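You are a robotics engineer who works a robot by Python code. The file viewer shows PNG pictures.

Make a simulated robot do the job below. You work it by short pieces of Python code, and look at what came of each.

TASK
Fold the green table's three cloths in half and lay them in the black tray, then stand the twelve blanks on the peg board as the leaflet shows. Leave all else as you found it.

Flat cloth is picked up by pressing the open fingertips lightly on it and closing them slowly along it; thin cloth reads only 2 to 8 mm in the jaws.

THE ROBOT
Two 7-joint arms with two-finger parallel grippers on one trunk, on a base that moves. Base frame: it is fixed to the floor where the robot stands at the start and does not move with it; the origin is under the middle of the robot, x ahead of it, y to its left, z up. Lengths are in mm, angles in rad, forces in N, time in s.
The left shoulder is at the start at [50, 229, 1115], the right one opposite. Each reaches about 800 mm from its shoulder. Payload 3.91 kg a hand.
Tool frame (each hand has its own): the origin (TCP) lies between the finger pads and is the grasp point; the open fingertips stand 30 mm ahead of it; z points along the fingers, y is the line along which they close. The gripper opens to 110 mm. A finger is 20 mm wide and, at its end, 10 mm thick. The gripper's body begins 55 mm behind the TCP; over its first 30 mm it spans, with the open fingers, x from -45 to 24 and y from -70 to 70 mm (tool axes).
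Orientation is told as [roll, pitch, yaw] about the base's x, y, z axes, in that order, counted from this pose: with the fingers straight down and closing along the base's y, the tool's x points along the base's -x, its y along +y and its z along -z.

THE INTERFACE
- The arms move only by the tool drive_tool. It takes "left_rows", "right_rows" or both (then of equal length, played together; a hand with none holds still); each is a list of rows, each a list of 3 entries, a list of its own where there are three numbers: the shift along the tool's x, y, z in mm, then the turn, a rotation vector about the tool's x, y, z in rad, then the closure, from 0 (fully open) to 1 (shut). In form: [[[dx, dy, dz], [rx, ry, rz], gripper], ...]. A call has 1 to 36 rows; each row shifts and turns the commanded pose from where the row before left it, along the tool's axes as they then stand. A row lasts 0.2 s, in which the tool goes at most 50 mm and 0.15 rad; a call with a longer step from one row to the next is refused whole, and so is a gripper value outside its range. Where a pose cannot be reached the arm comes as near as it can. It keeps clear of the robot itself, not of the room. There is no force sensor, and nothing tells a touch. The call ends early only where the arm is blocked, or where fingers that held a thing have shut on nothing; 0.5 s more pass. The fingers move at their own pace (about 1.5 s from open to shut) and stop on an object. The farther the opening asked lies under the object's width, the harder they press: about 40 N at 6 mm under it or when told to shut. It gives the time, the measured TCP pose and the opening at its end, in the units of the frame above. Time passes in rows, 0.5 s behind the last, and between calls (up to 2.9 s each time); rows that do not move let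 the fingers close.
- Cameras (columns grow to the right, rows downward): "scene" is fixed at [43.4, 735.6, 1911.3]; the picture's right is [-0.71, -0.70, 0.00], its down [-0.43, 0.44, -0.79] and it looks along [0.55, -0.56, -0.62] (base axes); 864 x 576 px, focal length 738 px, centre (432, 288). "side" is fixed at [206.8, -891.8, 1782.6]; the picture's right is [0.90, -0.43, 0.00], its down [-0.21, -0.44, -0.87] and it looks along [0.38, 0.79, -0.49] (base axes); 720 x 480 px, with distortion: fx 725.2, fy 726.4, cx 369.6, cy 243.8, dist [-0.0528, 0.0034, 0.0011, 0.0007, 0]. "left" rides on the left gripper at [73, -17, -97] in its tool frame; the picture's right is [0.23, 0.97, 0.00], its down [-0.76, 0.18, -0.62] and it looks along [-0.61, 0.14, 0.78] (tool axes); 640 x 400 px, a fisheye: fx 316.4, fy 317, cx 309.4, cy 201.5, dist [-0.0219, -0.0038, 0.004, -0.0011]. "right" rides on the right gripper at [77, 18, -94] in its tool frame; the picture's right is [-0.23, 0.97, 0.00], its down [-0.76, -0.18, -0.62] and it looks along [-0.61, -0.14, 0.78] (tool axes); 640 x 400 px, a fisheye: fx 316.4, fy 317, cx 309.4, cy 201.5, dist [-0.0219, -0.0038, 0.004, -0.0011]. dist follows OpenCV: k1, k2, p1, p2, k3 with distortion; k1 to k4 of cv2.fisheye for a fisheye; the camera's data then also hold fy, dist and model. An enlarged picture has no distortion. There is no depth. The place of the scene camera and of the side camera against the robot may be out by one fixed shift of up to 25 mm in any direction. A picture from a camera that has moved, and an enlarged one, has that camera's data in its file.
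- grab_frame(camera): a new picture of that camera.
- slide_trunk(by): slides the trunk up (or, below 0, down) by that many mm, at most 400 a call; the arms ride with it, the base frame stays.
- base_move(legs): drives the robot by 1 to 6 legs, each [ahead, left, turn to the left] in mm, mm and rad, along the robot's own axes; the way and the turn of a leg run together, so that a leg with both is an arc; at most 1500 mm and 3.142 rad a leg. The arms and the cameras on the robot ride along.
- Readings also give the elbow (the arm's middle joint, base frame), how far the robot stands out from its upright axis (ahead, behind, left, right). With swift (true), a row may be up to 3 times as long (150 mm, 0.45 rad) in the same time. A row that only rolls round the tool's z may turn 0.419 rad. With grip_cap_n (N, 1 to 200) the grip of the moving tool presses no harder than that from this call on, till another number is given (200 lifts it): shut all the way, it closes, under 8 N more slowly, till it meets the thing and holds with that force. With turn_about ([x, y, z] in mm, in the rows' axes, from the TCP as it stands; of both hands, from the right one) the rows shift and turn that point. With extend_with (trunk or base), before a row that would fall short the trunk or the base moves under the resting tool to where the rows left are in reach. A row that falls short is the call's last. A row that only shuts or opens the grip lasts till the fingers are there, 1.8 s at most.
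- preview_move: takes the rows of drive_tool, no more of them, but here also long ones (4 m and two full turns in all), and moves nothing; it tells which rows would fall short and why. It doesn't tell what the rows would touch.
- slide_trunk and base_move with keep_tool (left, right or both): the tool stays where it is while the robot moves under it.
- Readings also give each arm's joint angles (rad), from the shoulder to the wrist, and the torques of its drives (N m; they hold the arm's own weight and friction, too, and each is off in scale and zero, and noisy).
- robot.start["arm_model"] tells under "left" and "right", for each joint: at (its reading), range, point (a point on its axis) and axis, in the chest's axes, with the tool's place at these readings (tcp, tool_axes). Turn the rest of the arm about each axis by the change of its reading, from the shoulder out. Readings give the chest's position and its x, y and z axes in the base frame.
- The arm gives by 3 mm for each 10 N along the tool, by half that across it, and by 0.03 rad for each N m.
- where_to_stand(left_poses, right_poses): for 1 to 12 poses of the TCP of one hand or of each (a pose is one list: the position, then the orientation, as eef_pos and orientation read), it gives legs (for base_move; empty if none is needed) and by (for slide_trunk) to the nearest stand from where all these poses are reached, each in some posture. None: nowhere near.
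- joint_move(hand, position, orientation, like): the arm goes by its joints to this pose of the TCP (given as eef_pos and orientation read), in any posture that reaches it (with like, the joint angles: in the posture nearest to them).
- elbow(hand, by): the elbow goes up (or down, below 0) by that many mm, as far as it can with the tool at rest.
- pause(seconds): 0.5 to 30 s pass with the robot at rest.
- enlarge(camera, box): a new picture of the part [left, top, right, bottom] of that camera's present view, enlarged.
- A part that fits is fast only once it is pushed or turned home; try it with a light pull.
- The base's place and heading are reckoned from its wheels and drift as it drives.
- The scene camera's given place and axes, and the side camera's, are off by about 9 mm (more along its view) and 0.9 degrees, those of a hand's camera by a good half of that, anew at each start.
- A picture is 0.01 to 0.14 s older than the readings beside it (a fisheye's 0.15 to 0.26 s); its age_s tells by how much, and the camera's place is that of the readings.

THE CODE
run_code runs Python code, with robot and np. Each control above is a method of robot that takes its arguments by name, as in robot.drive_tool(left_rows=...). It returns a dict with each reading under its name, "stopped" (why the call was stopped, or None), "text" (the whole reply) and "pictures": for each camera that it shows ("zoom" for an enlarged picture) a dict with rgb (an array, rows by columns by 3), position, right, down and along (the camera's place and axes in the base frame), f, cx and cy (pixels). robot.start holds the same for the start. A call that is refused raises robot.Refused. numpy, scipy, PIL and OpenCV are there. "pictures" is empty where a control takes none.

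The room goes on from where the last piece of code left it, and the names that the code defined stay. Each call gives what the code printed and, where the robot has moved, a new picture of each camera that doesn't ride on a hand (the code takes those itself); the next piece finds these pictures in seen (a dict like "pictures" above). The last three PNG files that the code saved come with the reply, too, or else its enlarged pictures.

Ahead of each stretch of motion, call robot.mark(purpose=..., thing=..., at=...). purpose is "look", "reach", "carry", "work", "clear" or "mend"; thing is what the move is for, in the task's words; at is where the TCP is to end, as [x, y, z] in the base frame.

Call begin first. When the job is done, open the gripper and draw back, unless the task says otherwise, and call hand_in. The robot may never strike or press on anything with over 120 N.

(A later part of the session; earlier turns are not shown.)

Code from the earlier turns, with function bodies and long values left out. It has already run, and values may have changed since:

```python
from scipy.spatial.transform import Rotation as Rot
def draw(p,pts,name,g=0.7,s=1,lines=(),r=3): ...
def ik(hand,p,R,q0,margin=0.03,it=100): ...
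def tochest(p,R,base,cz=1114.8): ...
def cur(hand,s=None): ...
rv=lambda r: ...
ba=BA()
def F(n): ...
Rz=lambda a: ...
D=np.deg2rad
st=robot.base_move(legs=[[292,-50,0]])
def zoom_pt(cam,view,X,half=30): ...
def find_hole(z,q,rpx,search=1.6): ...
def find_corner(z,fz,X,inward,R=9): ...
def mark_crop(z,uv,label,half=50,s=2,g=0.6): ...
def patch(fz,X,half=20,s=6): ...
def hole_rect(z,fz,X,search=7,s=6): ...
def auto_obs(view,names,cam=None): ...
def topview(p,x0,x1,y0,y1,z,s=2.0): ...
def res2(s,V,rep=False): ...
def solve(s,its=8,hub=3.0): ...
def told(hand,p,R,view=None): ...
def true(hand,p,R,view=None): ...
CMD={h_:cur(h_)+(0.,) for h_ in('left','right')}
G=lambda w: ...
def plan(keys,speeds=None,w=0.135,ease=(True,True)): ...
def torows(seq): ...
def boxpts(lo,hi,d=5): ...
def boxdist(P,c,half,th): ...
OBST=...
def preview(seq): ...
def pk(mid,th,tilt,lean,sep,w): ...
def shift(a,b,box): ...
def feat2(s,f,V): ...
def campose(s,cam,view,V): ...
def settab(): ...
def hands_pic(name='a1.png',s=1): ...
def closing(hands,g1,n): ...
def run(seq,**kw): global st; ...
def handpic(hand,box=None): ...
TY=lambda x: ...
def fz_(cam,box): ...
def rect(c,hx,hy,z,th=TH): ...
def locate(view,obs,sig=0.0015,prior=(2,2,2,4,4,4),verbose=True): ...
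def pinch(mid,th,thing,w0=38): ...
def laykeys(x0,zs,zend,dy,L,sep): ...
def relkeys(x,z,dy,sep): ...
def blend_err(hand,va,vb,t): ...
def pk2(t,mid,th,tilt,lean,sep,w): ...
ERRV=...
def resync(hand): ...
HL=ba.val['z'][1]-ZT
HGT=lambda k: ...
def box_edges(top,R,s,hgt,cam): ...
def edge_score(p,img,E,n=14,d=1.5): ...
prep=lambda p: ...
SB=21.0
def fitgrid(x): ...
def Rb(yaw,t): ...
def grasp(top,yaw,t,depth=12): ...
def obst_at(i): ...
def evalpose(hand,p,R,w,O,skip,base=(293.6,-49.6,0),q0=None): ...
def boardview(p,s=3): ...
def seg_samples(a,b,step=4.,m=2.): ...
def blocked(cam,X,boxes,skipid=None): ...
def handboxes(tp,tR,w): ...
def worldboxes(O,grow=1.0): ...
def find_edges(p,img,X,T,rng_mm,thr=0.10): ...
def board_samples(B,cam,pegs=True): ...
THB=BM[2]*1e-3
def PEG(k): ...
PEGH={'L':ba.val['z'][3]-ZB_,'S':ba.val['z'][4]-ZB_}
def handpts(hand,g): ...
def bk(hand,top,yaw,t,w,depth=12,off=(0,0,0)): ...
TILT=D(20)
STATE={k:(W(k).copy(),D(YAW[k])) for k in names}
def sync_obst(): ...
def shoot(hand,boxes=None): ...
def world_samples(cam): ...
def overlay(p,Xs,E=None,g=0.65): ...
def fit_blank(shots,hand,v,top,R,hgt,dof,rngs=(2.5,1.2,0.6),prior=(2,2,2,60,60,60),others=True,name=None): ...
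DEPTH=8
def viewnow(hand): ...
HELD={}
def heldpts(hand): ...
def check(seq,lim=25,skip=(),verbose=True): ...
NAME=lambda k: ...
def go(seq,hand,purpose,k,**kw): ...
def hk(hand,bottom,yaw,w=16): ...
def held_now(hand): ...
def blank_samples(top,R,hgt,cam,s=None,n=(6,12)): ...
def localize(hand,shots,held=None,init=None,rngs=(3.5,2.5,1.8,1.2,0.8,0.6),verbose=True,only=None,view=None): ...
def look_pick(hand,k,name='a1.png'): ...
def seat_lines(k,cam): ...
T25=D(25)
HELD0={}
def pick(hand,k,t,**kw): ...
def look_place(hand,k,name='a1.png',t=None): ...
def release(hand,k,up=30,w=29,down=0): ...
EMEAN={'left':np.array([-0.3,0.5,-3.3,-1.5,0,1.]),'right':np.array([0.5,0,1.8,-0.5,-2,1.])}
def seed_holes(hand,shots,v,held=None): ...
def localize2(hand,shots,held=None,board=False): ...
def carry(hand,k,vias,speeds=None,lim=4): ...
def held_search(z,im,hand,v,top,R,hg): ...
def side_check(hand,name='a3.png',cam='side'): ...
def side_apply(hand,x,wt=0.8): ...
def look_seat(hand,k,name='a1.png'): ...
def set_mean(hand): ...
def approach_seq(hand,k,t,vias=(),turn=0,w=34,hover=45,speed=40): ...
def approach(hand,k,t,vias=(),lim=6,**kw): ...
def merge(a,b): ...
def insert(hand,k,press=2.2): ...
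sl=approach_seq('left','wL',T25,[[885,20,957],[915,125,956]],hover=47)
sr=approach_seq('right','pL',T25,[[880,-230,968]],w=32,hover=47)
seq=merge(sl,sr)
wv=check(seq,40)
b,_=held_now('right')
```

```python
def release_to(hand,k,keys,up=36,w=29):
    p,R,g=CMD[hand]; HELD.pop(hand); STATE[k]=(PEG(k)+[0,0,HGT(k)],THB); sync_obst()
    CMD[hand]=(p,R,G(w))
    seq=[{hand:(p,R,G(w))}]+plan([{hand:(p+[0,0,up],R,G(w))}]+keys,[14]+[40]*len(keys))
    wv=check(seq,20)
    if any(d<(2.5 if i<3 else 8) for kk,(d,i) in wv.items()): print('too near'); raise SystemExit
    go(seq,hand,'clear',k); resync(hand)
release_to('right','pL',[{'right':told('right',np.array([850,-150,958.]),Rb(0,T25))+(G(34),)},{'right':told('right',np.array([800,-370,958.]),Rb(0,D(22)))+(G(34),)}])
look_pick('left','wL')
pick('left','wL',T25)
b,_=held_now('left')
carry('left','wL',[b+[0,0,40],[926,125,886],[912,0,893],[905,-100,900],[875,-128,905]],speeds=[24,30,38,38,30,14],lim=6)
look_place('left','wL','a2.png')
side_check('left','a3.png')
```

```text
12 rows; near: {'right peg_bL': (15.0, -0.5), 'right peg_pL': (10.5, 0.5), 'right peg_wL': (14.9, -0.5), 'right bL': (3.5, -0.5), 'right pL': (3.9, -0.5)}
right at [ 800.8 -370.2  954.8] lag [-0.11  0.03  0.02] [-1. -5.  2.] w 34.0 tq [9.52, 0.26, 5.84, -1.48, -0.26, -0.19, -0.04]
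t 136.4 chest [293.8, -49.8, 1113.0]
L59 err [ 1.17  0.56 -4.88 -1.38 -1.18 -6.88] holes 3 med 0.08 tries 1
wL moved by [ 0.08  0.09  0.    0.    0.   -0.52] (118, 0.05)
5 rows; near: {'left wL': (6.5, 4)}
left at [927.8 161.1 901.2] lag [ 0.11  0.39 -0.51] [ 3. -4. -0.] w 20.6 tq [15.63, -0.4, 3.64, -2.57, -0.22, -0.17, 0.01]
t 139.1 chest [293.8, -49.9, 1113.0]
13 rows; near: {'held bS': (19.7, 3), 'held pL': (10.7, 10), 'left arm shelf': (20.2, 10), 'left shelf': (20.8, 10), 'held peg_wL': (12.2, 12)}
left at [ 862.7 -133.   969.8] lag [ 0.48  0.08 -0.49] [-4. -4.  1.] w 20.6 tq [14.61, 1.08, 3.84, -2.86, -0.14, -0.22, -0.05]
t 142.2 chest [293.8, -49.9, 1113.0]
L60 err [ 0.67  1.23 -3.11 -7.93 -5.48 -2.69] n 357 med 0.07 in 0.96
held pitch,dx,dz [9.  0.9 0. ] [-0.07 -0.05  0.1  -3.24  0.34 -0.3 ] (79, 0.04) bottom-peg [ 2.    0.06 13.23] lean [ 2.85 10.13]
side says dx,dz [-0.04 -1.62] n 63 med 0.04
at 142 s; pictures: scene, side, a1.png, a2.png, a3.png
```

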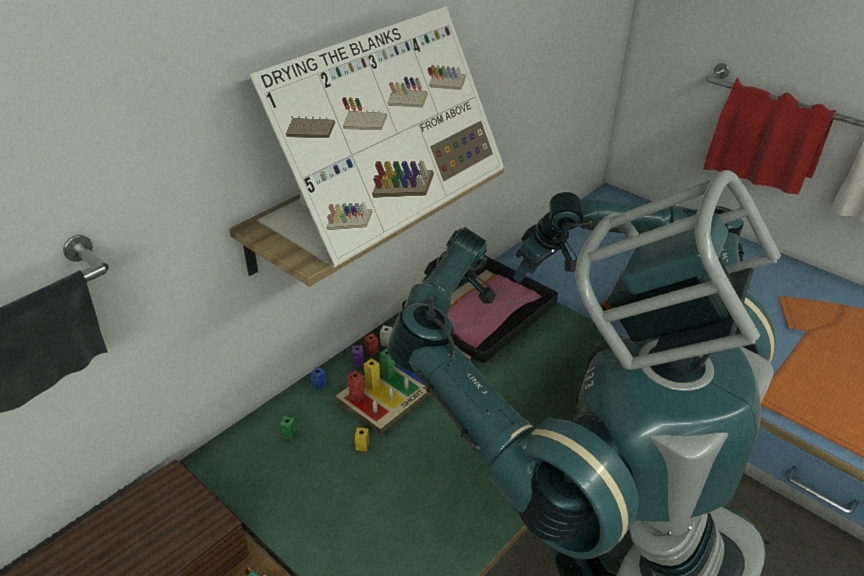

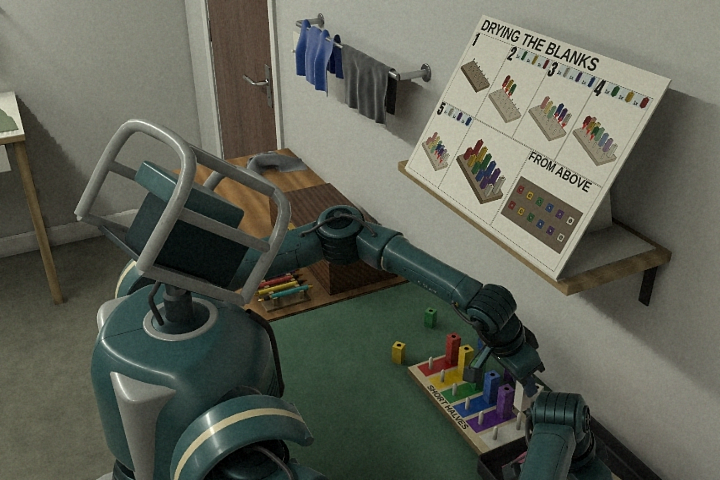

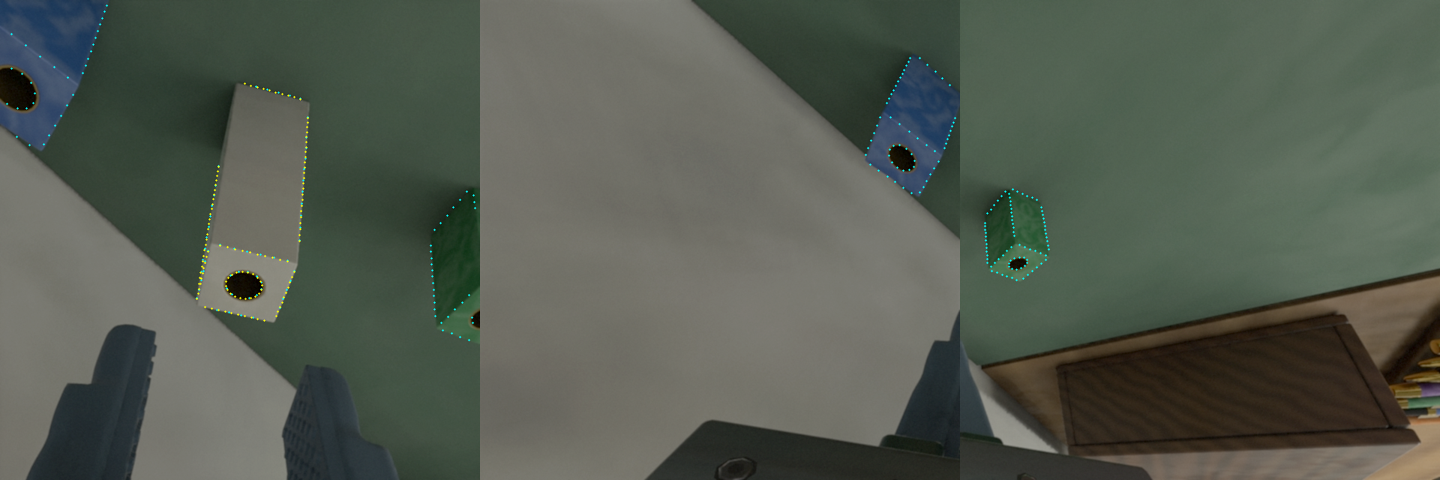

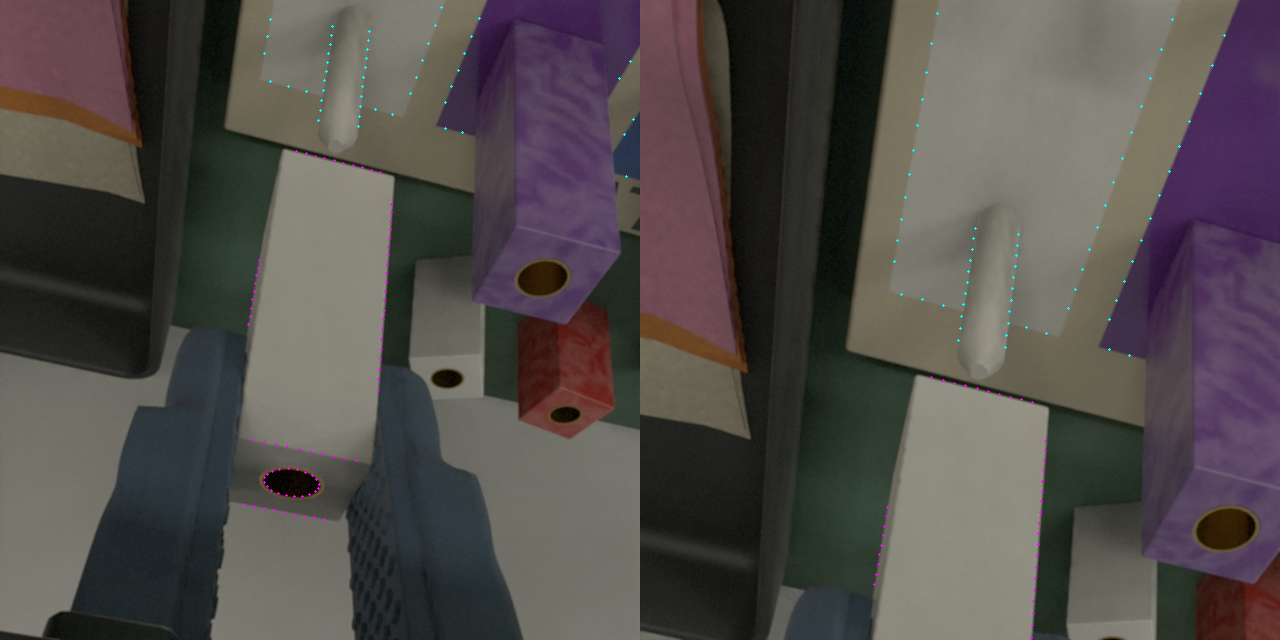

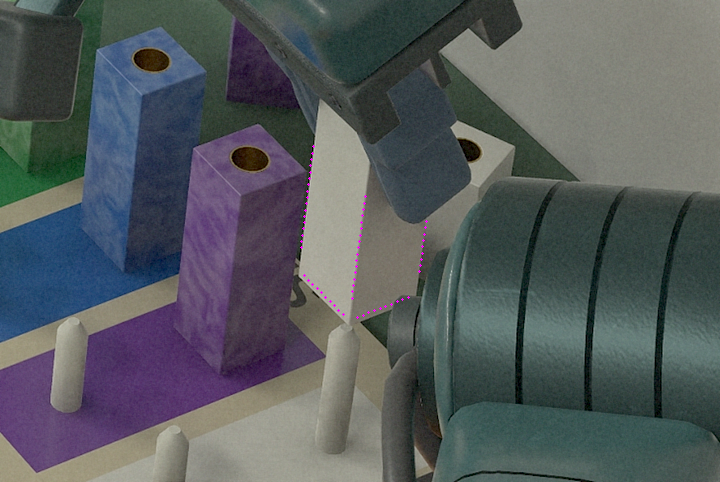

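```python
insert('left','wL'); d=look_seat('left','wL','a2.png')
O=dict(OBST); O['wL']=(PEG('wL')+[0,0,HL/2],[10.5,10.5,HL/2],THB)
def clr(hand,k,yaw,t,w,depth,O,n=3):
    p,R=grasp(STATE[k][0],yaw,t,depth); P=handpts(hand,G(w))@R.T+p
    q,e,er=ik(hand,*tochest(p,R,(293.6,-49.6,0),1113.5),[1.7,0.5,-1.7,1.2,-1.55,1.1,-2.2])
    return q[[1,3,6]],round(e,1),sorted((round(float(boxdist(P,np.array(c),np.array(hf),th)),1),kk) for kk,(c,hf,th) in O.items() if kk!=k)[:n]
for t in(20,24,28):
    for w in(27,29):
        for dp in(5,8): print(t,w,dp,clr('left','rS',STATE['rS'][1],D(t),w,dp,O))
```

```text
left at [ 861.3 -133.8  916.7] lag [1.07 0.04 3.  ] [-0. -3. -3.] w 20.6 tq [11.15, -0.64, 3.2, -0.77, 0.42, -0.42, 0.0]
t 144.4 chest [293.4, -49.6, 1113.2]
lag change [ 0.8  -0.02  3.37]
L61 err [ 0.79  0.67 -0.49 -4.   -3.81 -5.3 ] n 255 med 0.07 in 0.99
slip [ 0.14  0.01 -0.04 -1.25 -1.01 -0.17] (78, 0.04) bottom-seat [ 0.19 -0.36  0.36] lean [ 0.64 -2.7 ]
20 27 5 (array([ 0.03,  0.8 , -2.5 ]), np.float64(0.2), [(2.6, 'wS'), (3.0, 'pS'), (19.4, 'table')])
20 27 8 (array([ 0.03,  0.8 , -2.5 ]), np.float64(0.0), [(0.7, 'pS'), (2.6, 'wS'), (16.4, 'table')])
20 29 5 (array([ 0.03,  0.8 , -2.5 ]), np.float64(0.2), [(1.6, 'wS'), (2.1, 'pS'), (19.4, 'table')])
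20 29 8 (array([ 0.03,  0.8 , -2.5 ]), np.float64(0.0), [(0.0, 'pS'), (1.6, 'wS'), (16.4, 'table')])
24 27 5 (array([ 0.08,  0.92, -2.4 ]), np.float64(0.1), [(2.2, 'pS'), (2.6, 'wS'), (18.6, 'pL')])
24 27 8 (array([ 0.08,  0.91, -2.4 ]), np.float64(0.1), [(0.1, 'pS'), (2.6, 'wS'), (16.1, 'table')])
24 29 5 (array([ 0.08,  0.92, -2.4 ]), np.float64(0.1), [(1.6, 'wS'), (1.9, 'pS'), (18.6, 'pL')])
24 29 8 (array([ 0.08,  0.91, -2.4 ]), np.float64(0.1), [(-0.1, 'pS'), (1.6, 'wS'), (16.1, 'table')])
28 27 5 (array([ 0.12,  1.01, -2.3 ]), np.float64(0.0), [(1.6, 'pS'), (2.6, 'wS'), (13.3, 'pL')])
28 27 8 (array([ 0.11,  1.01, -2.3 ]), np.float64(0.0), [(0.2, 'pS'), (2.6, 'wS'), (11.5, 'pL')])
28 29 5 (array([ 0.12,  1.01, -2.3 ]), np.float64(0.0), [(1.0, 'pS'), (1.6, 'wS'), (13.3, 'pL')])
28 29 8 (array([ 0.11,  1.01, -2.3 ]), np.float64(0.0), [(-0.5, 'pS'), (1.6, 'wS'), (11.5, 'pL')])
at 144 s; pictures: scene, side, a2.png
```

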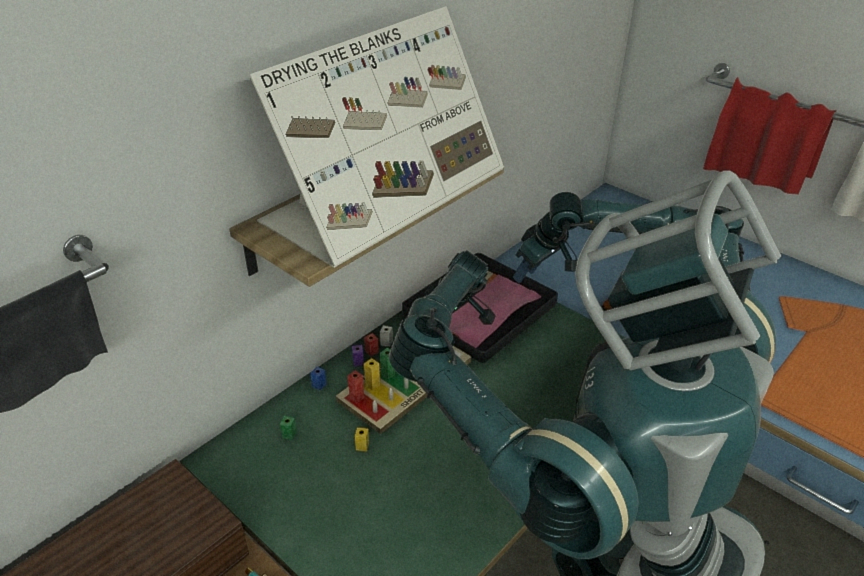

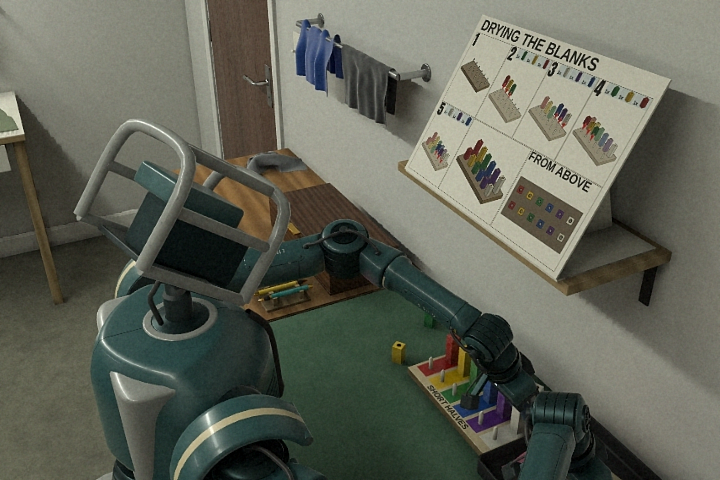

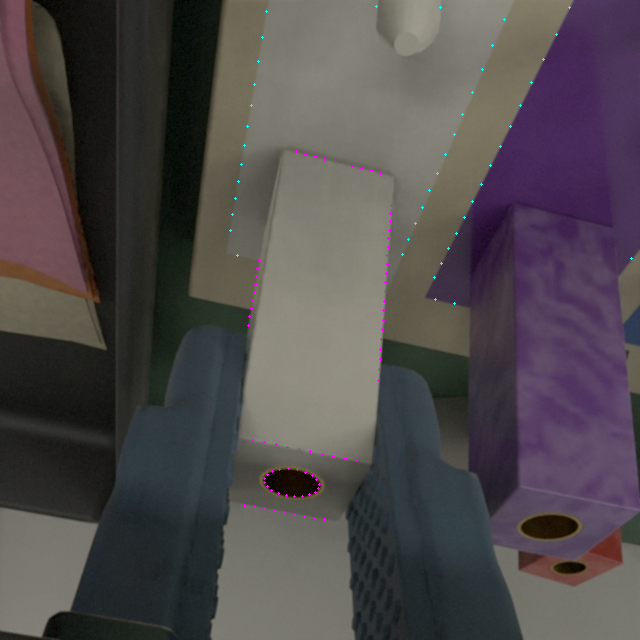

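```python
release('left','wL',up=37,w=27)
T21=D(21)
p1,_=grasp(STATE['rS'][0],STATE['rS'][1],T21,DEPTH)
approach('left','rS',T21,[[915,-75,952],p1+[-1,-1,55]],w=27,hover=30,speed=[36,30,12],lim=5)
look_pick('left','rS')
tp,tR=true('left',*CMD['left'][:2]); p1,R1=grasp(STATE['rS'][0],STATE['rS'][1],T21,5); print('offset to grasp',p1-tp,Rot.from_matrix(R1@tR.T).as_rotvec()*1e3)
```

```text
left at [ 860.3 -134.3  950.4] lag [ 0.07 -0.46 -0.3 ] [-0. -3. -3.] w 26.6 tq [14.64, 0.83, 3.67, -3.04, -0.17, -0.2, -0.04]
t 145.9 chest [293.8, -49.9, 1113.0]
8 rows; near: {'left pL': (12.6, -0.5), 'left wL': (11.3, -0.5), 'left pS': (7.6, 7), 'left rS': (7.0, 7), 'left wS': (10.0, 7)}
left at [948.4 -33.8 908.6] lag [0.39 0.74 0.05] [-3.  2.  1.] w 26.6 tq [15.86, -0.44, 3.13, -2.16, -0.12, -0.38, 0.03]
t 147.9 chest [293.8, -49.9, 1113.0]
L62 err [ 0.79  1.86 -3.02 -5.27  1.45  2.37] holes 4 med 0.17 tries 3
rS moved by [ 0.13  0.   -0.    0.    0.   -0.03] (110, 0.06)
offset to grasp [ -1.06  -1.57 -27.28] [ 4.13 -1.71 -1.9 ]
at 148 s; pictures: scene, side, a1.png
```

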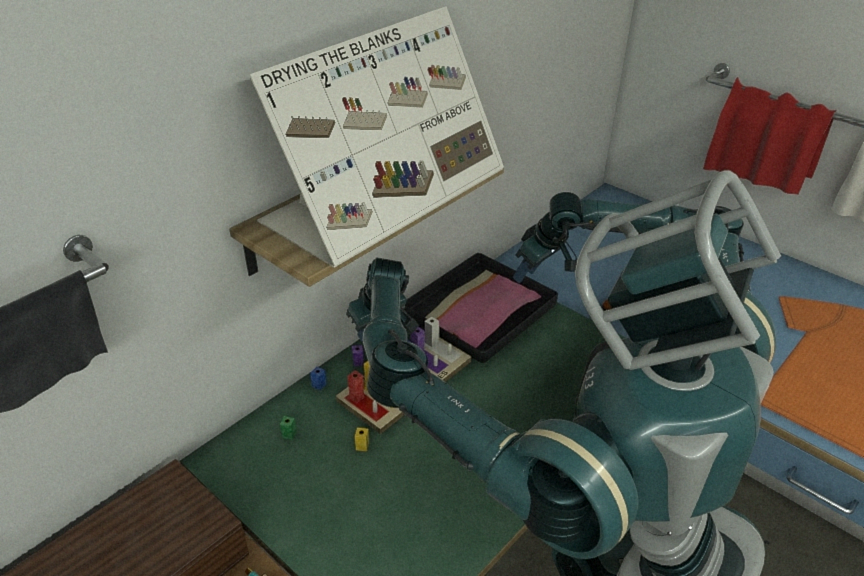

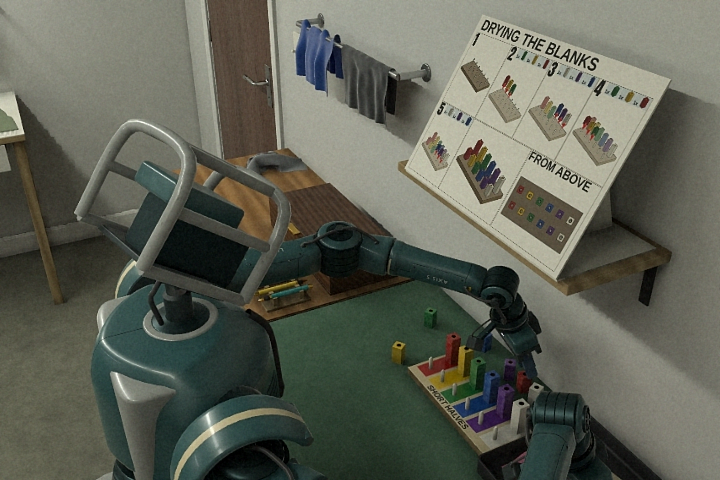

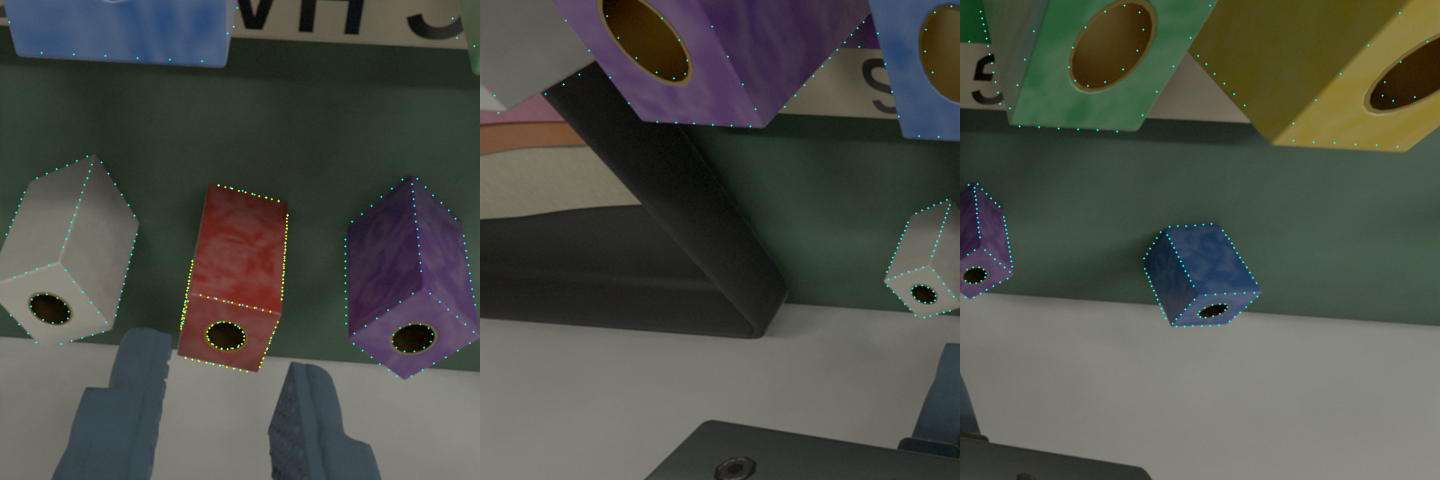

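```python
def pick(hand,k,t,turn=0,w=34,depth=DEPTH,h1=28,speeds=(16,11),lim=1.5):
    top,yaw=STATE[k]; yaw=yaw+turn
    seq=plan([bk(hand,top,yaw,t,w,depth,off=(0,0,h1)),bk(hand,top,yaw,t,w,depth)],list(speeds))
    wv=check(seq,8)
    if any(d<lim for d,_ in wv.values()): print('too near'); raise SystemExit
    seq.append({hand:seq[-1][hand][:2]+(G(16),)})
    go(seq,hand,'reach',k)
    p,R=grasp(top,yaw,t,depth); HELD0[hand]=HELD[hand]=(R.T@(top-p),R.T@Rz(yaw),HGT(k),k); STATE.pop(k); sync_obst()
    if not 18.5<st[hand+'_gripper_width']<22.5: print('grip?'); raise SystemExit
def standing_check(cam='side',box=[380,295,580,445],name='a3.png'):
    b=fz_(cam,box); L_=[]
    for k,(top,yaw) in STATE.items(): L_+=[list(e) for e in box_edges(top,Rz(yaw),SB,HGT(k),b['position'])]
    draw(b,[],name,lines=L_,s=1.5)
pick('left','rS',T21,w=27,depth=5,h1=23,speeds=(3,7))
b,_=held_now('left')
carry('left','rS',[b+[0,0,48],[936,-20,912],[866,40,920],[817,82,902]],speeds=[18,28,36,30,12],lim=6)
look_place('left','rS','a2.png')
side_check('left','a1.png'); standing_check()
```

```text
6 rows; near: {'left pS': (2.8, 5), 'left rS': (3.0, 5), 'left wS': (2.6, 5)}
left at [946.8 -36.8 880.8] lag [-0.25 -0.91 -0.47] [ 0. -3.  2.] w 20.4 tq [16.36, 0.23, 3.07, -1.22, -0.02, -0.34, 0.02]
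t 150.3 chest [293.8, -49.9, 1113.0]
12 rows; near: {'left pS': (6.8, -0.5), 'held pS': (17.3, 1.5), 'left wS': (4.9, 0), 'held wS': (15.4, 0.5), 'left arm shelf': (16.2, 5.5), 'left shelf': (18.7, 6), 'held yL': (10.4, 8), 'held gL': (15.5, 5.5), 'held rL': (9.6, 8), 'held peg_rS': (13.1, 11)}
left at [805.8  85.  939.6] lag [-0.25 -0.46 -0.27] [ 0. -3.  1.] w 20.6 tq [12.34, -0.38, 4.38, -2.19, -0.15, -0.23, -0.06]
t 153.1 chest [293.8, -49.8, 1113.2]
L65 err [ 1.17 -0.52 -2.05 -3.85 -5.91 -1.08] n 416 med 0.04 in 1.00
held pitch,dx,dz [9.  0.6 1.8] [-0.02 -0.08  0.01 -1.14  0.14 -0.01] (67, 0.06) bottom-peg [ 2.01 -1.42 15.96] lean [2.21 3.8 ]
side says dx,dz [-2.27 -0.31] n 48 med 0.05
at 153 s; pictures: scene, side, a2.png, a1.png, a3.png
```

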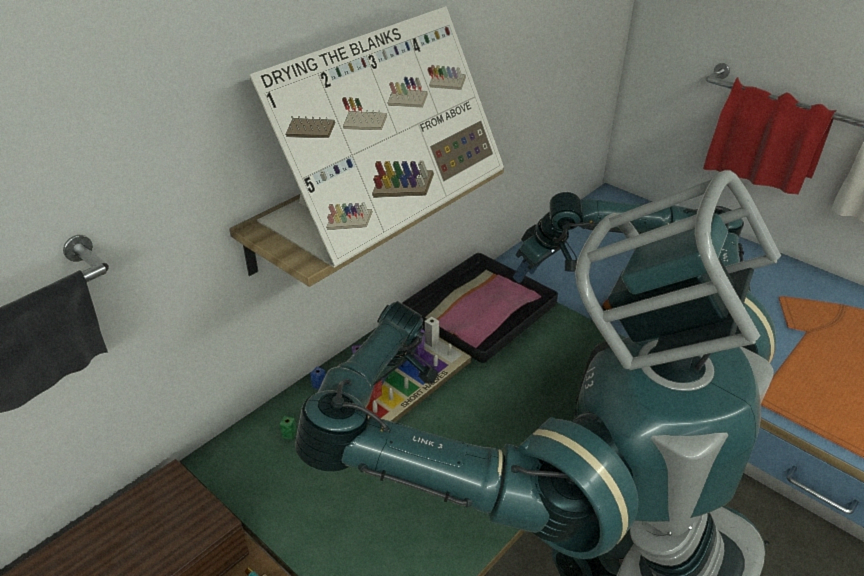

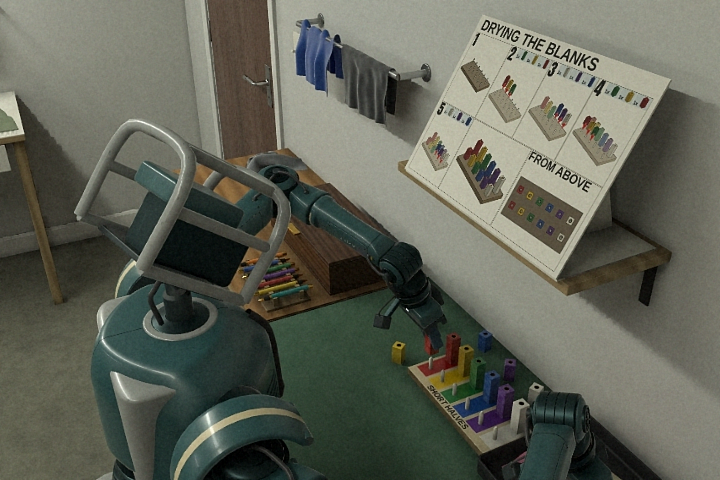

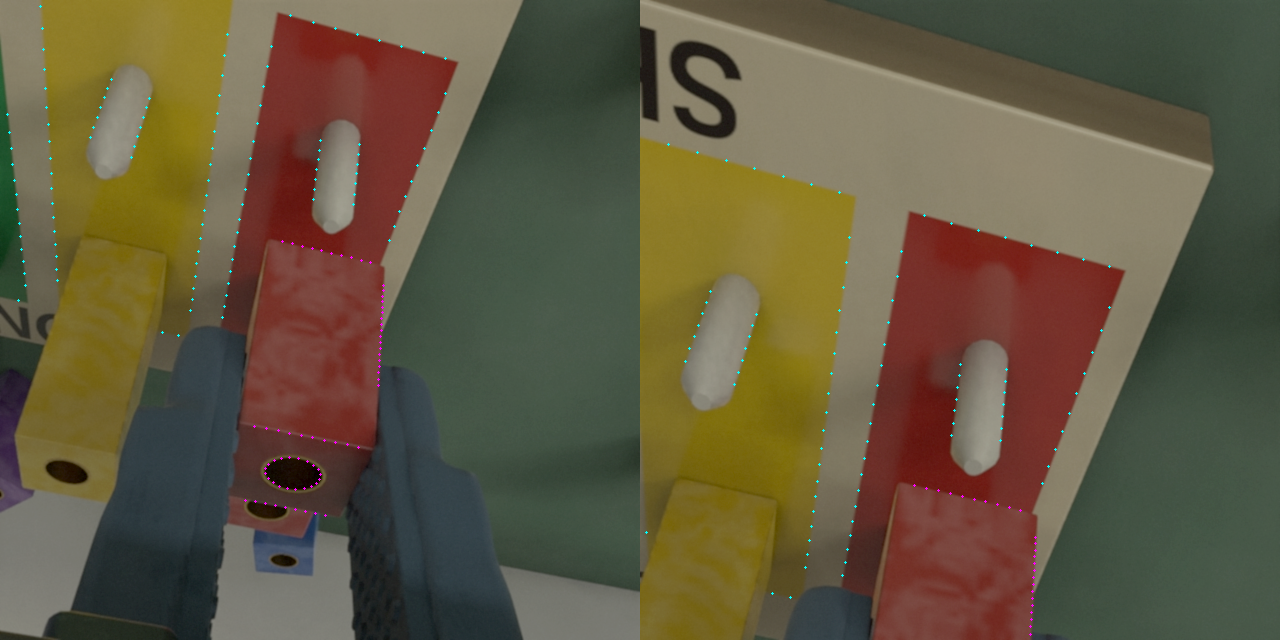

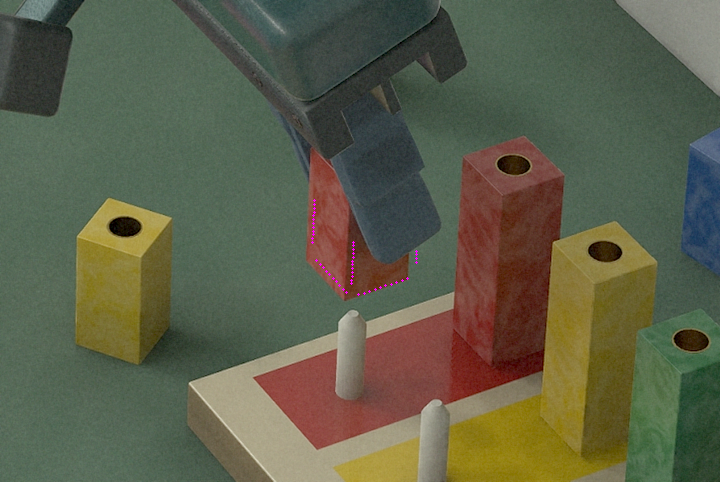

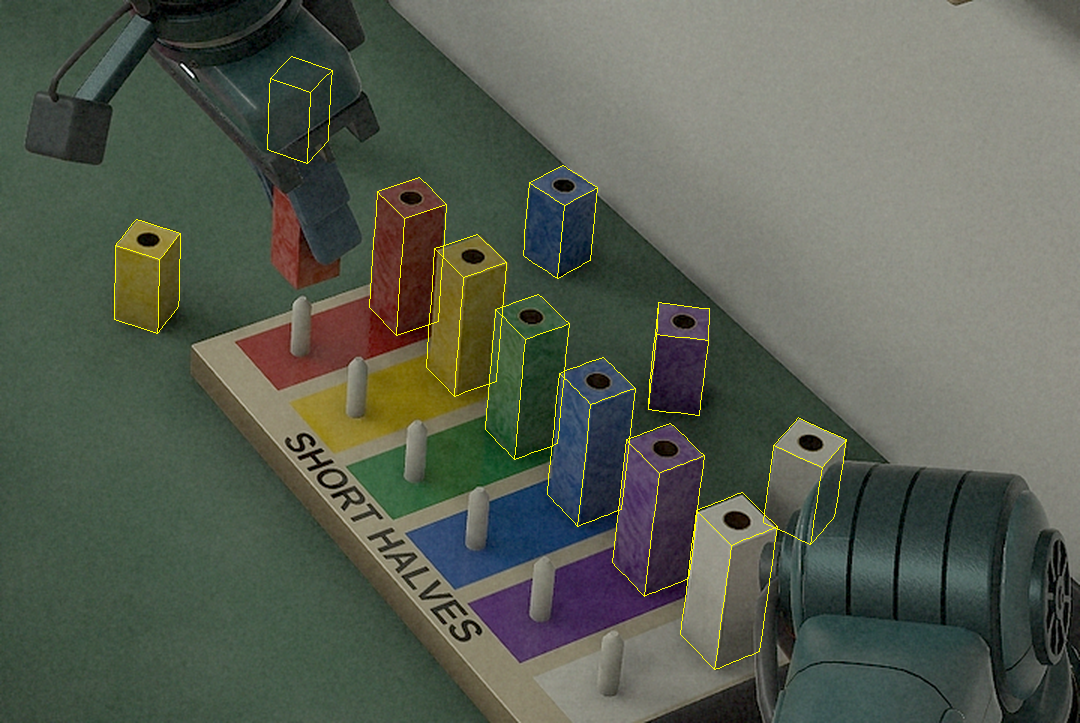

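```python
st=robot.pause(seconds=0.5)
look_place('left','rS','a2.png')
side_check('left','a1.png')
```

```text
L66 err [ 0.28  0.61 -4.37 -4.22 -5.12 -0.9 ] n 409 med 0.04 in 1.00
held pitch,dx,dz [12.   0.9  1.5] [-0.02  0.01  0.02 -0.69  0.22 -0.02] (67, 0.06) bottom-peg [ 1.31 -0.2  13.34] lean [6.08 3.8 ]
side says dx,dz [-0.54  1.1 ] n 48 med 0.05
at 154 s; pictures: scene, side, a2.png, a1.png
```

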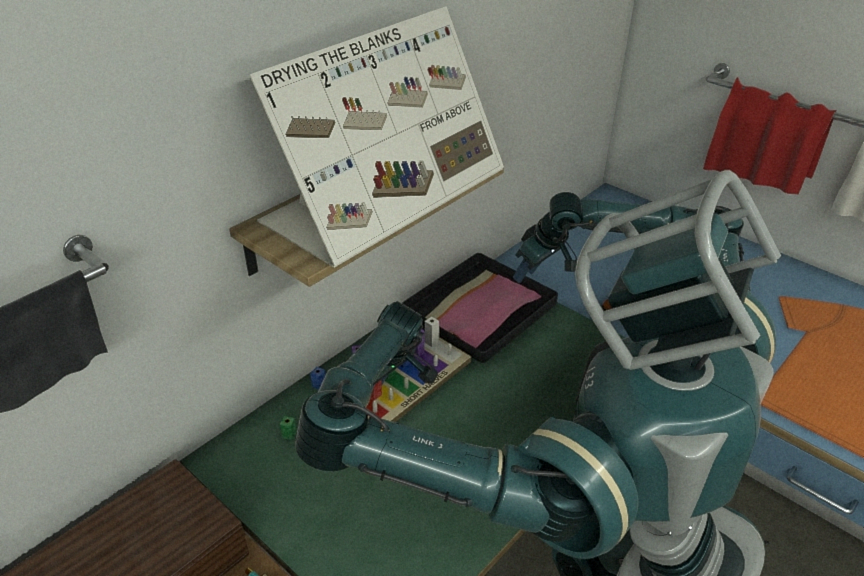

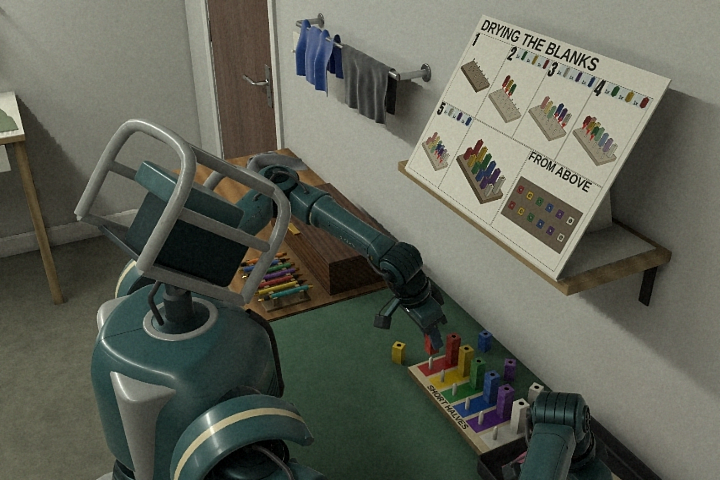

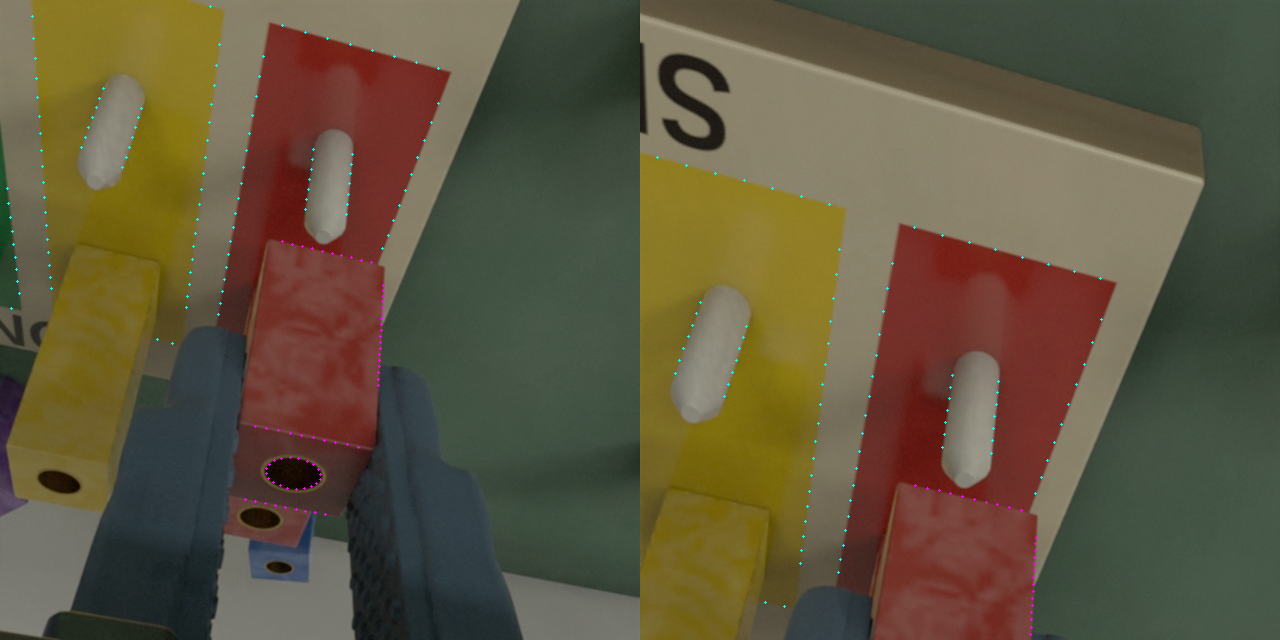

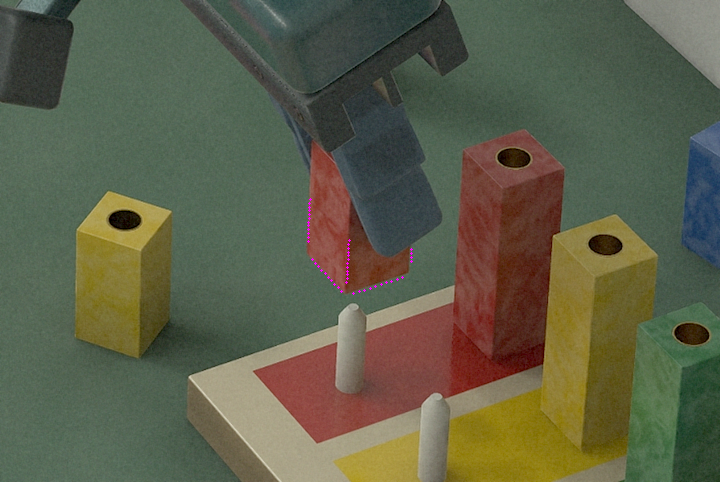

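```python
EMEAN['left']=np.array([0.1,0.6,-4.1,-3.,-2,0.])
_go=go
def go(seq,hand,purpose,k,settle=None,**kw):
    if settle is None: settle=purpose!='clear' and seq[-1][hand][2]==seq[-2][hand][2] or purpose=='reach' and seq[-1][hand][2]<G(20)
    _go(seq+([seq[-1]] if settle else []),hand,purpose,k,**kw)
def insert(hand,k,press=1.3):
    P=PEG(k); hp=PEGH[k[1]]
    seq=plan([hk(hand,P+[0,0,hp+5],THB),hk(hand,P+[0,0,hp-9],THB),hk(hand,P+[0,0,5],THB),hk(hand,P-[0,0,press],THB)],[6,5,10,5])
    z0=cur(hand)[0]-CMD[hand][0]
    go(seq,hand,'carry',k); lag=cur(hand)[0]-CMD[hand][0]-z0; print('lag change',lag); return lag
side_apply('left',[-0.54,1.1],0.6)
insert('left','rS'); d=look_seat('left','rS','a3.png')
release('left','rS',up=33,w=29,down=max(0,d[2]) if d[2]>1 else 0)
approach('left','yS',TILT,[[785,128,932]],hover=42)
look_pick('left','yS')
pick('left','yS',TILT)
b,_=held_now('left')
carry('left','yS',[b+[0,0,35],[776,105,884],[803,50,893]],speeds=[24,30,30,14],lim=6)
look_place('left','yS','a2.png')
xs=side_check('left','a3.png')
```

```text
left at [805.1  85.4 896. ] lag [0.44 0.09 0.83] [-1. -0.  2.] w 20.6 tq [11.7, -0.33, 3.89, -0.42, -0.02, -0.29, 0.02]
t 155.7 chest [293.5, -49.9, 1113.3]
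lag change [0.38 0.29 0.95]
L67 err [ 0.51  0.67 -2.6  -7.47  1.75 -1.93] n 236 med 0.04 in 1.00
slip [ 0.09 -0.03 -0.39  0.35 -1.68 -0.  ] (67, 0.03) bottom-seat [ 0.02 -0.12  0.04] lean [5.19 2.89]
left at [804.7  85.4 927.8] lag [ 0.04  0.09 -0.37] [-1. -0. -0.] w 29.5 tq [13.02, -0.88, 4.52, -2.0, -0.09, -0.15, -0.05]
t 157.1 chest [293.7, -49.8, 1114.1]
6 rows; near: {'left rS': (10.6, -0.5), 'left yS': (19.5, 5)}
left at [770.3 149.8 921.4] lag [ 0.04 -0.15 -0.16] [ 3. -2. -1.] w 32.5 tq [12.25, -0.41, 4.08, -1.27, -0.17, -0.07, -0.06]
t 158.7 chest [293.5, -49.9, 1113.4]
L68 err [  3.63  -2.56  -0.16  -7.33  -2.65 -40.73] holes 2 med 0.17 tries 3
yS moved by [-0.02  0.1   0.    0.    0.    4.01] (118, 0.12)
5 rows; near: {'left yS': (6.5, 4)}
left at [766.9 153.5 875.5] lag [ 0.17  0.31 -0.12] [-1. -3. -1.] w 20.6 tq [11.95, -0.66, 4.07, -0.83, -0.19, -0.07, 0.01]
t 160.7 chest [293.5, -49.7, 1113.5]
9 rows; near: {'left table': (20.2, -0.5), 'left rS': (21.0, 3), 'held rS': (7.3, 4.5), 'held peg_rS': (19.9, 4.5), 'held peg_yS': (15.0, 8)}
left at [807.5  41.4 937.6] lag [ 0.53 -0.02 -0.17] [-1.  1.  3.] w 20.6 tq [13.57, -0.61, 4.63, -2.18, -0.09, -0.18, -0.03]
t 162.9 chest [293.7, -49.7, 1113.9]
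L71 err [-1.07  0.86 -2.53 -6.17  0.18  0.32] n 449 med 0.03 in 1.00
held pitch,dx,dz [3.  1.2 3.6] [-0.    0.    0.02  0.43  0.17 -0.04] (62, 0.04) bottom-peg [-0.02  0.15 18.14] lean [5.63 3.08]
side says dx,dz [ 1.39 -1.49] n 44 med 0.03
at 163 s; pictures: scene, side, a1.png, a2.png, a3.png
```

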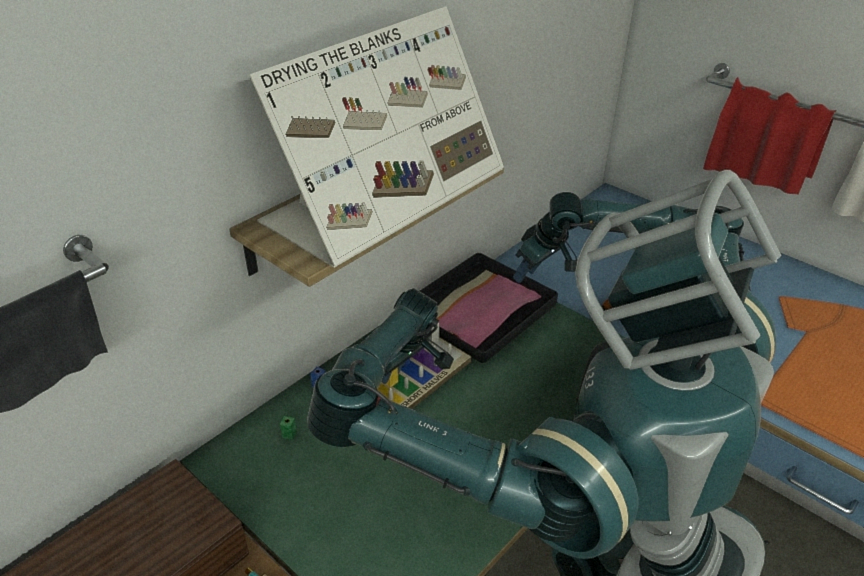

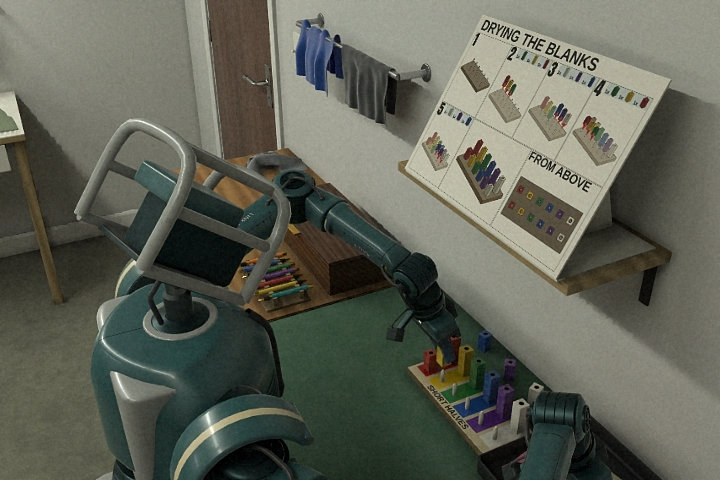

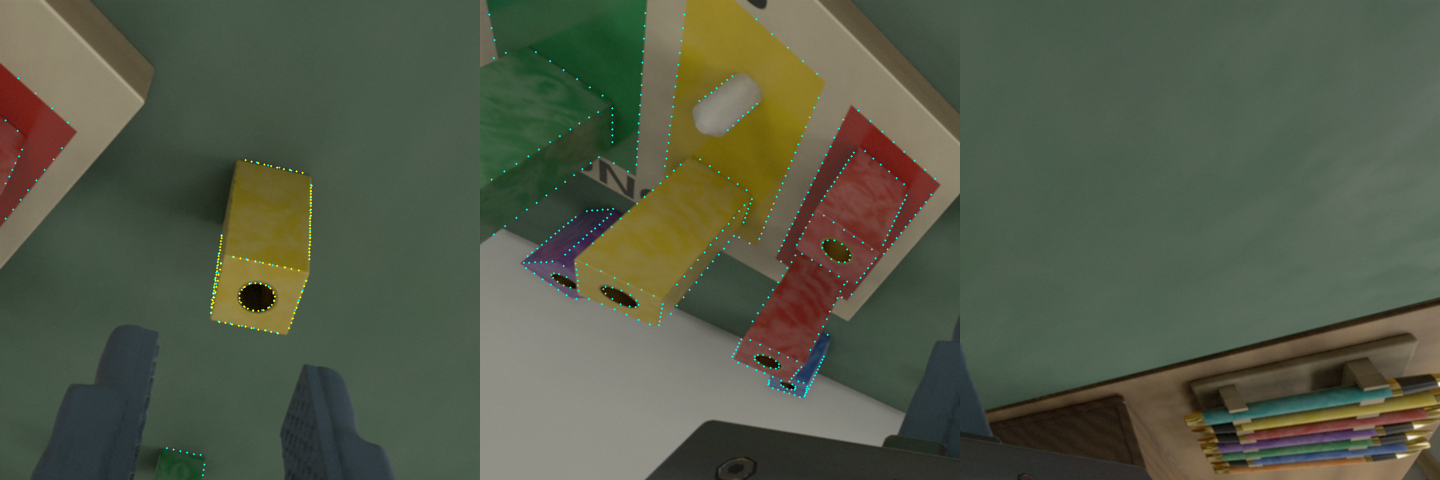

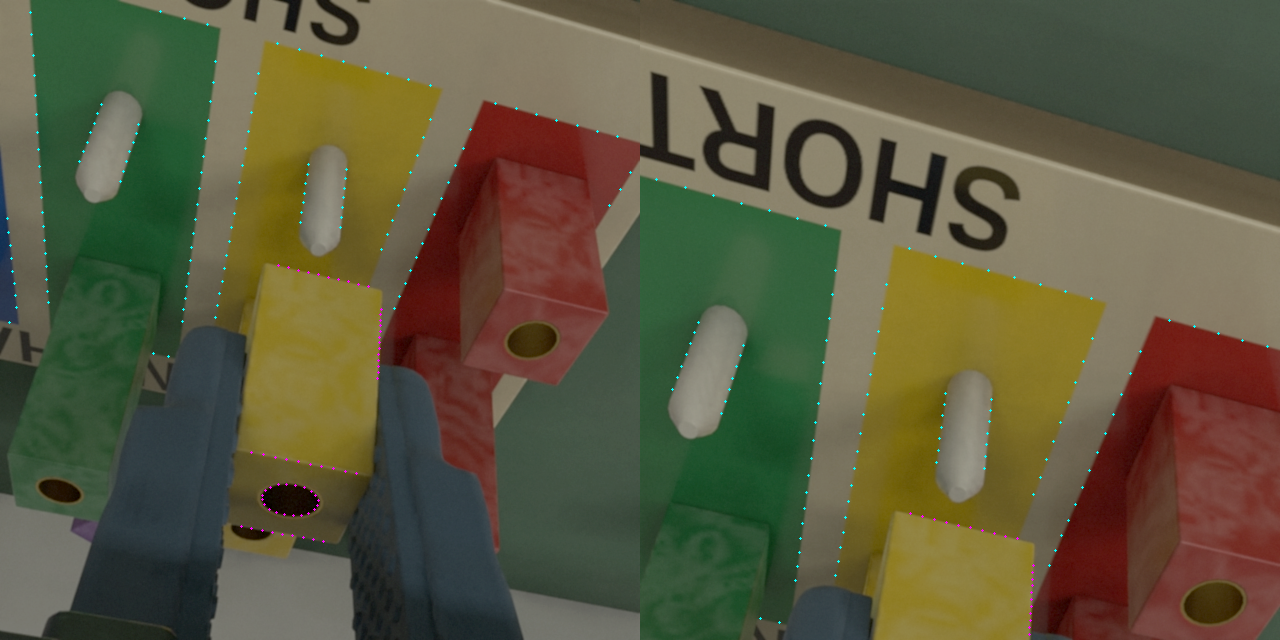

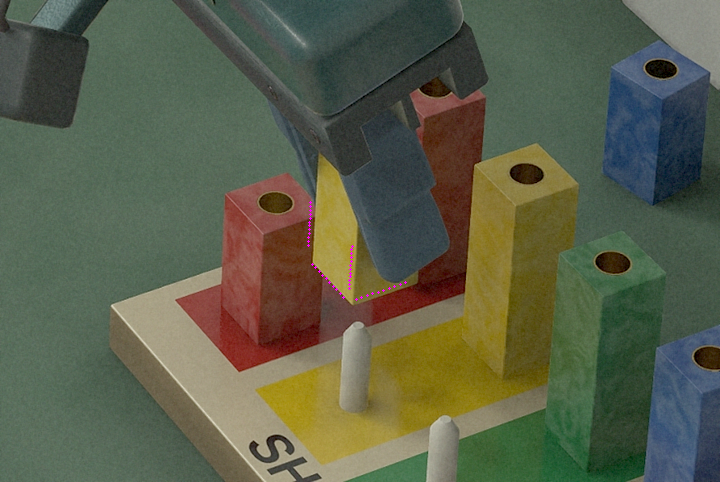

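```python
go=_go
def settle():
    global st
    st=robot.pause(seconds=0.5)
def place(hand,k,cam='side'):
    settle(); look_place(hand,k,'a1.png')
    xs=side_check(hand,'a2.png',cam)
    if np.abs(xs).max()<1.6: side_apply(hand,xs,0.5)
    else: print('views differ'); raise SystemExit
    insert(hand,k); return look_seat(hand,k,'a3.png')
d=place('left','yS')
```

```text
L72 err [ 0.7   0.49 -3.86 -6.65 -0.11 -0.03] n 449 med 0.03 in 1.00
held pitch,dx,dz [3.  1.2 3.6] [-0.01 -0.01  0.03  0.32  0.16 -0.03] (62, 0.04) bottom-peg [ 1.76 -0.26 16.81] lean [5.32 3.66]
side says dx,dz [-0.48  0.79] n 44 med 0.04
left at [806.   41.5 891.7] lag [ 0.62 -0.02  1.71] [ 0. -1.  3.] w 20.6 tq [11.86, -0.54, 3.91, -1.42, -0.15, -0.3, 0.02]
t 165.4 chest [293.5, -49.6, 1113.9]
lag change [ 0.45 -0.01  1.35]
L73 err [ 0.55  0.63  0.18 -4.13 -0.78  1.47] n 247 med 0.03 in 0.99
slip [ 0.07 -0.06 -0.23  0.11 -0.1  -0.01] (63, 0.04) bottom-seat [-0.05  0.21  2.52] lean [-0.75 -2.63]
at 165 s; pictures: scene, side, a1.png, a2.png, a3.png
```

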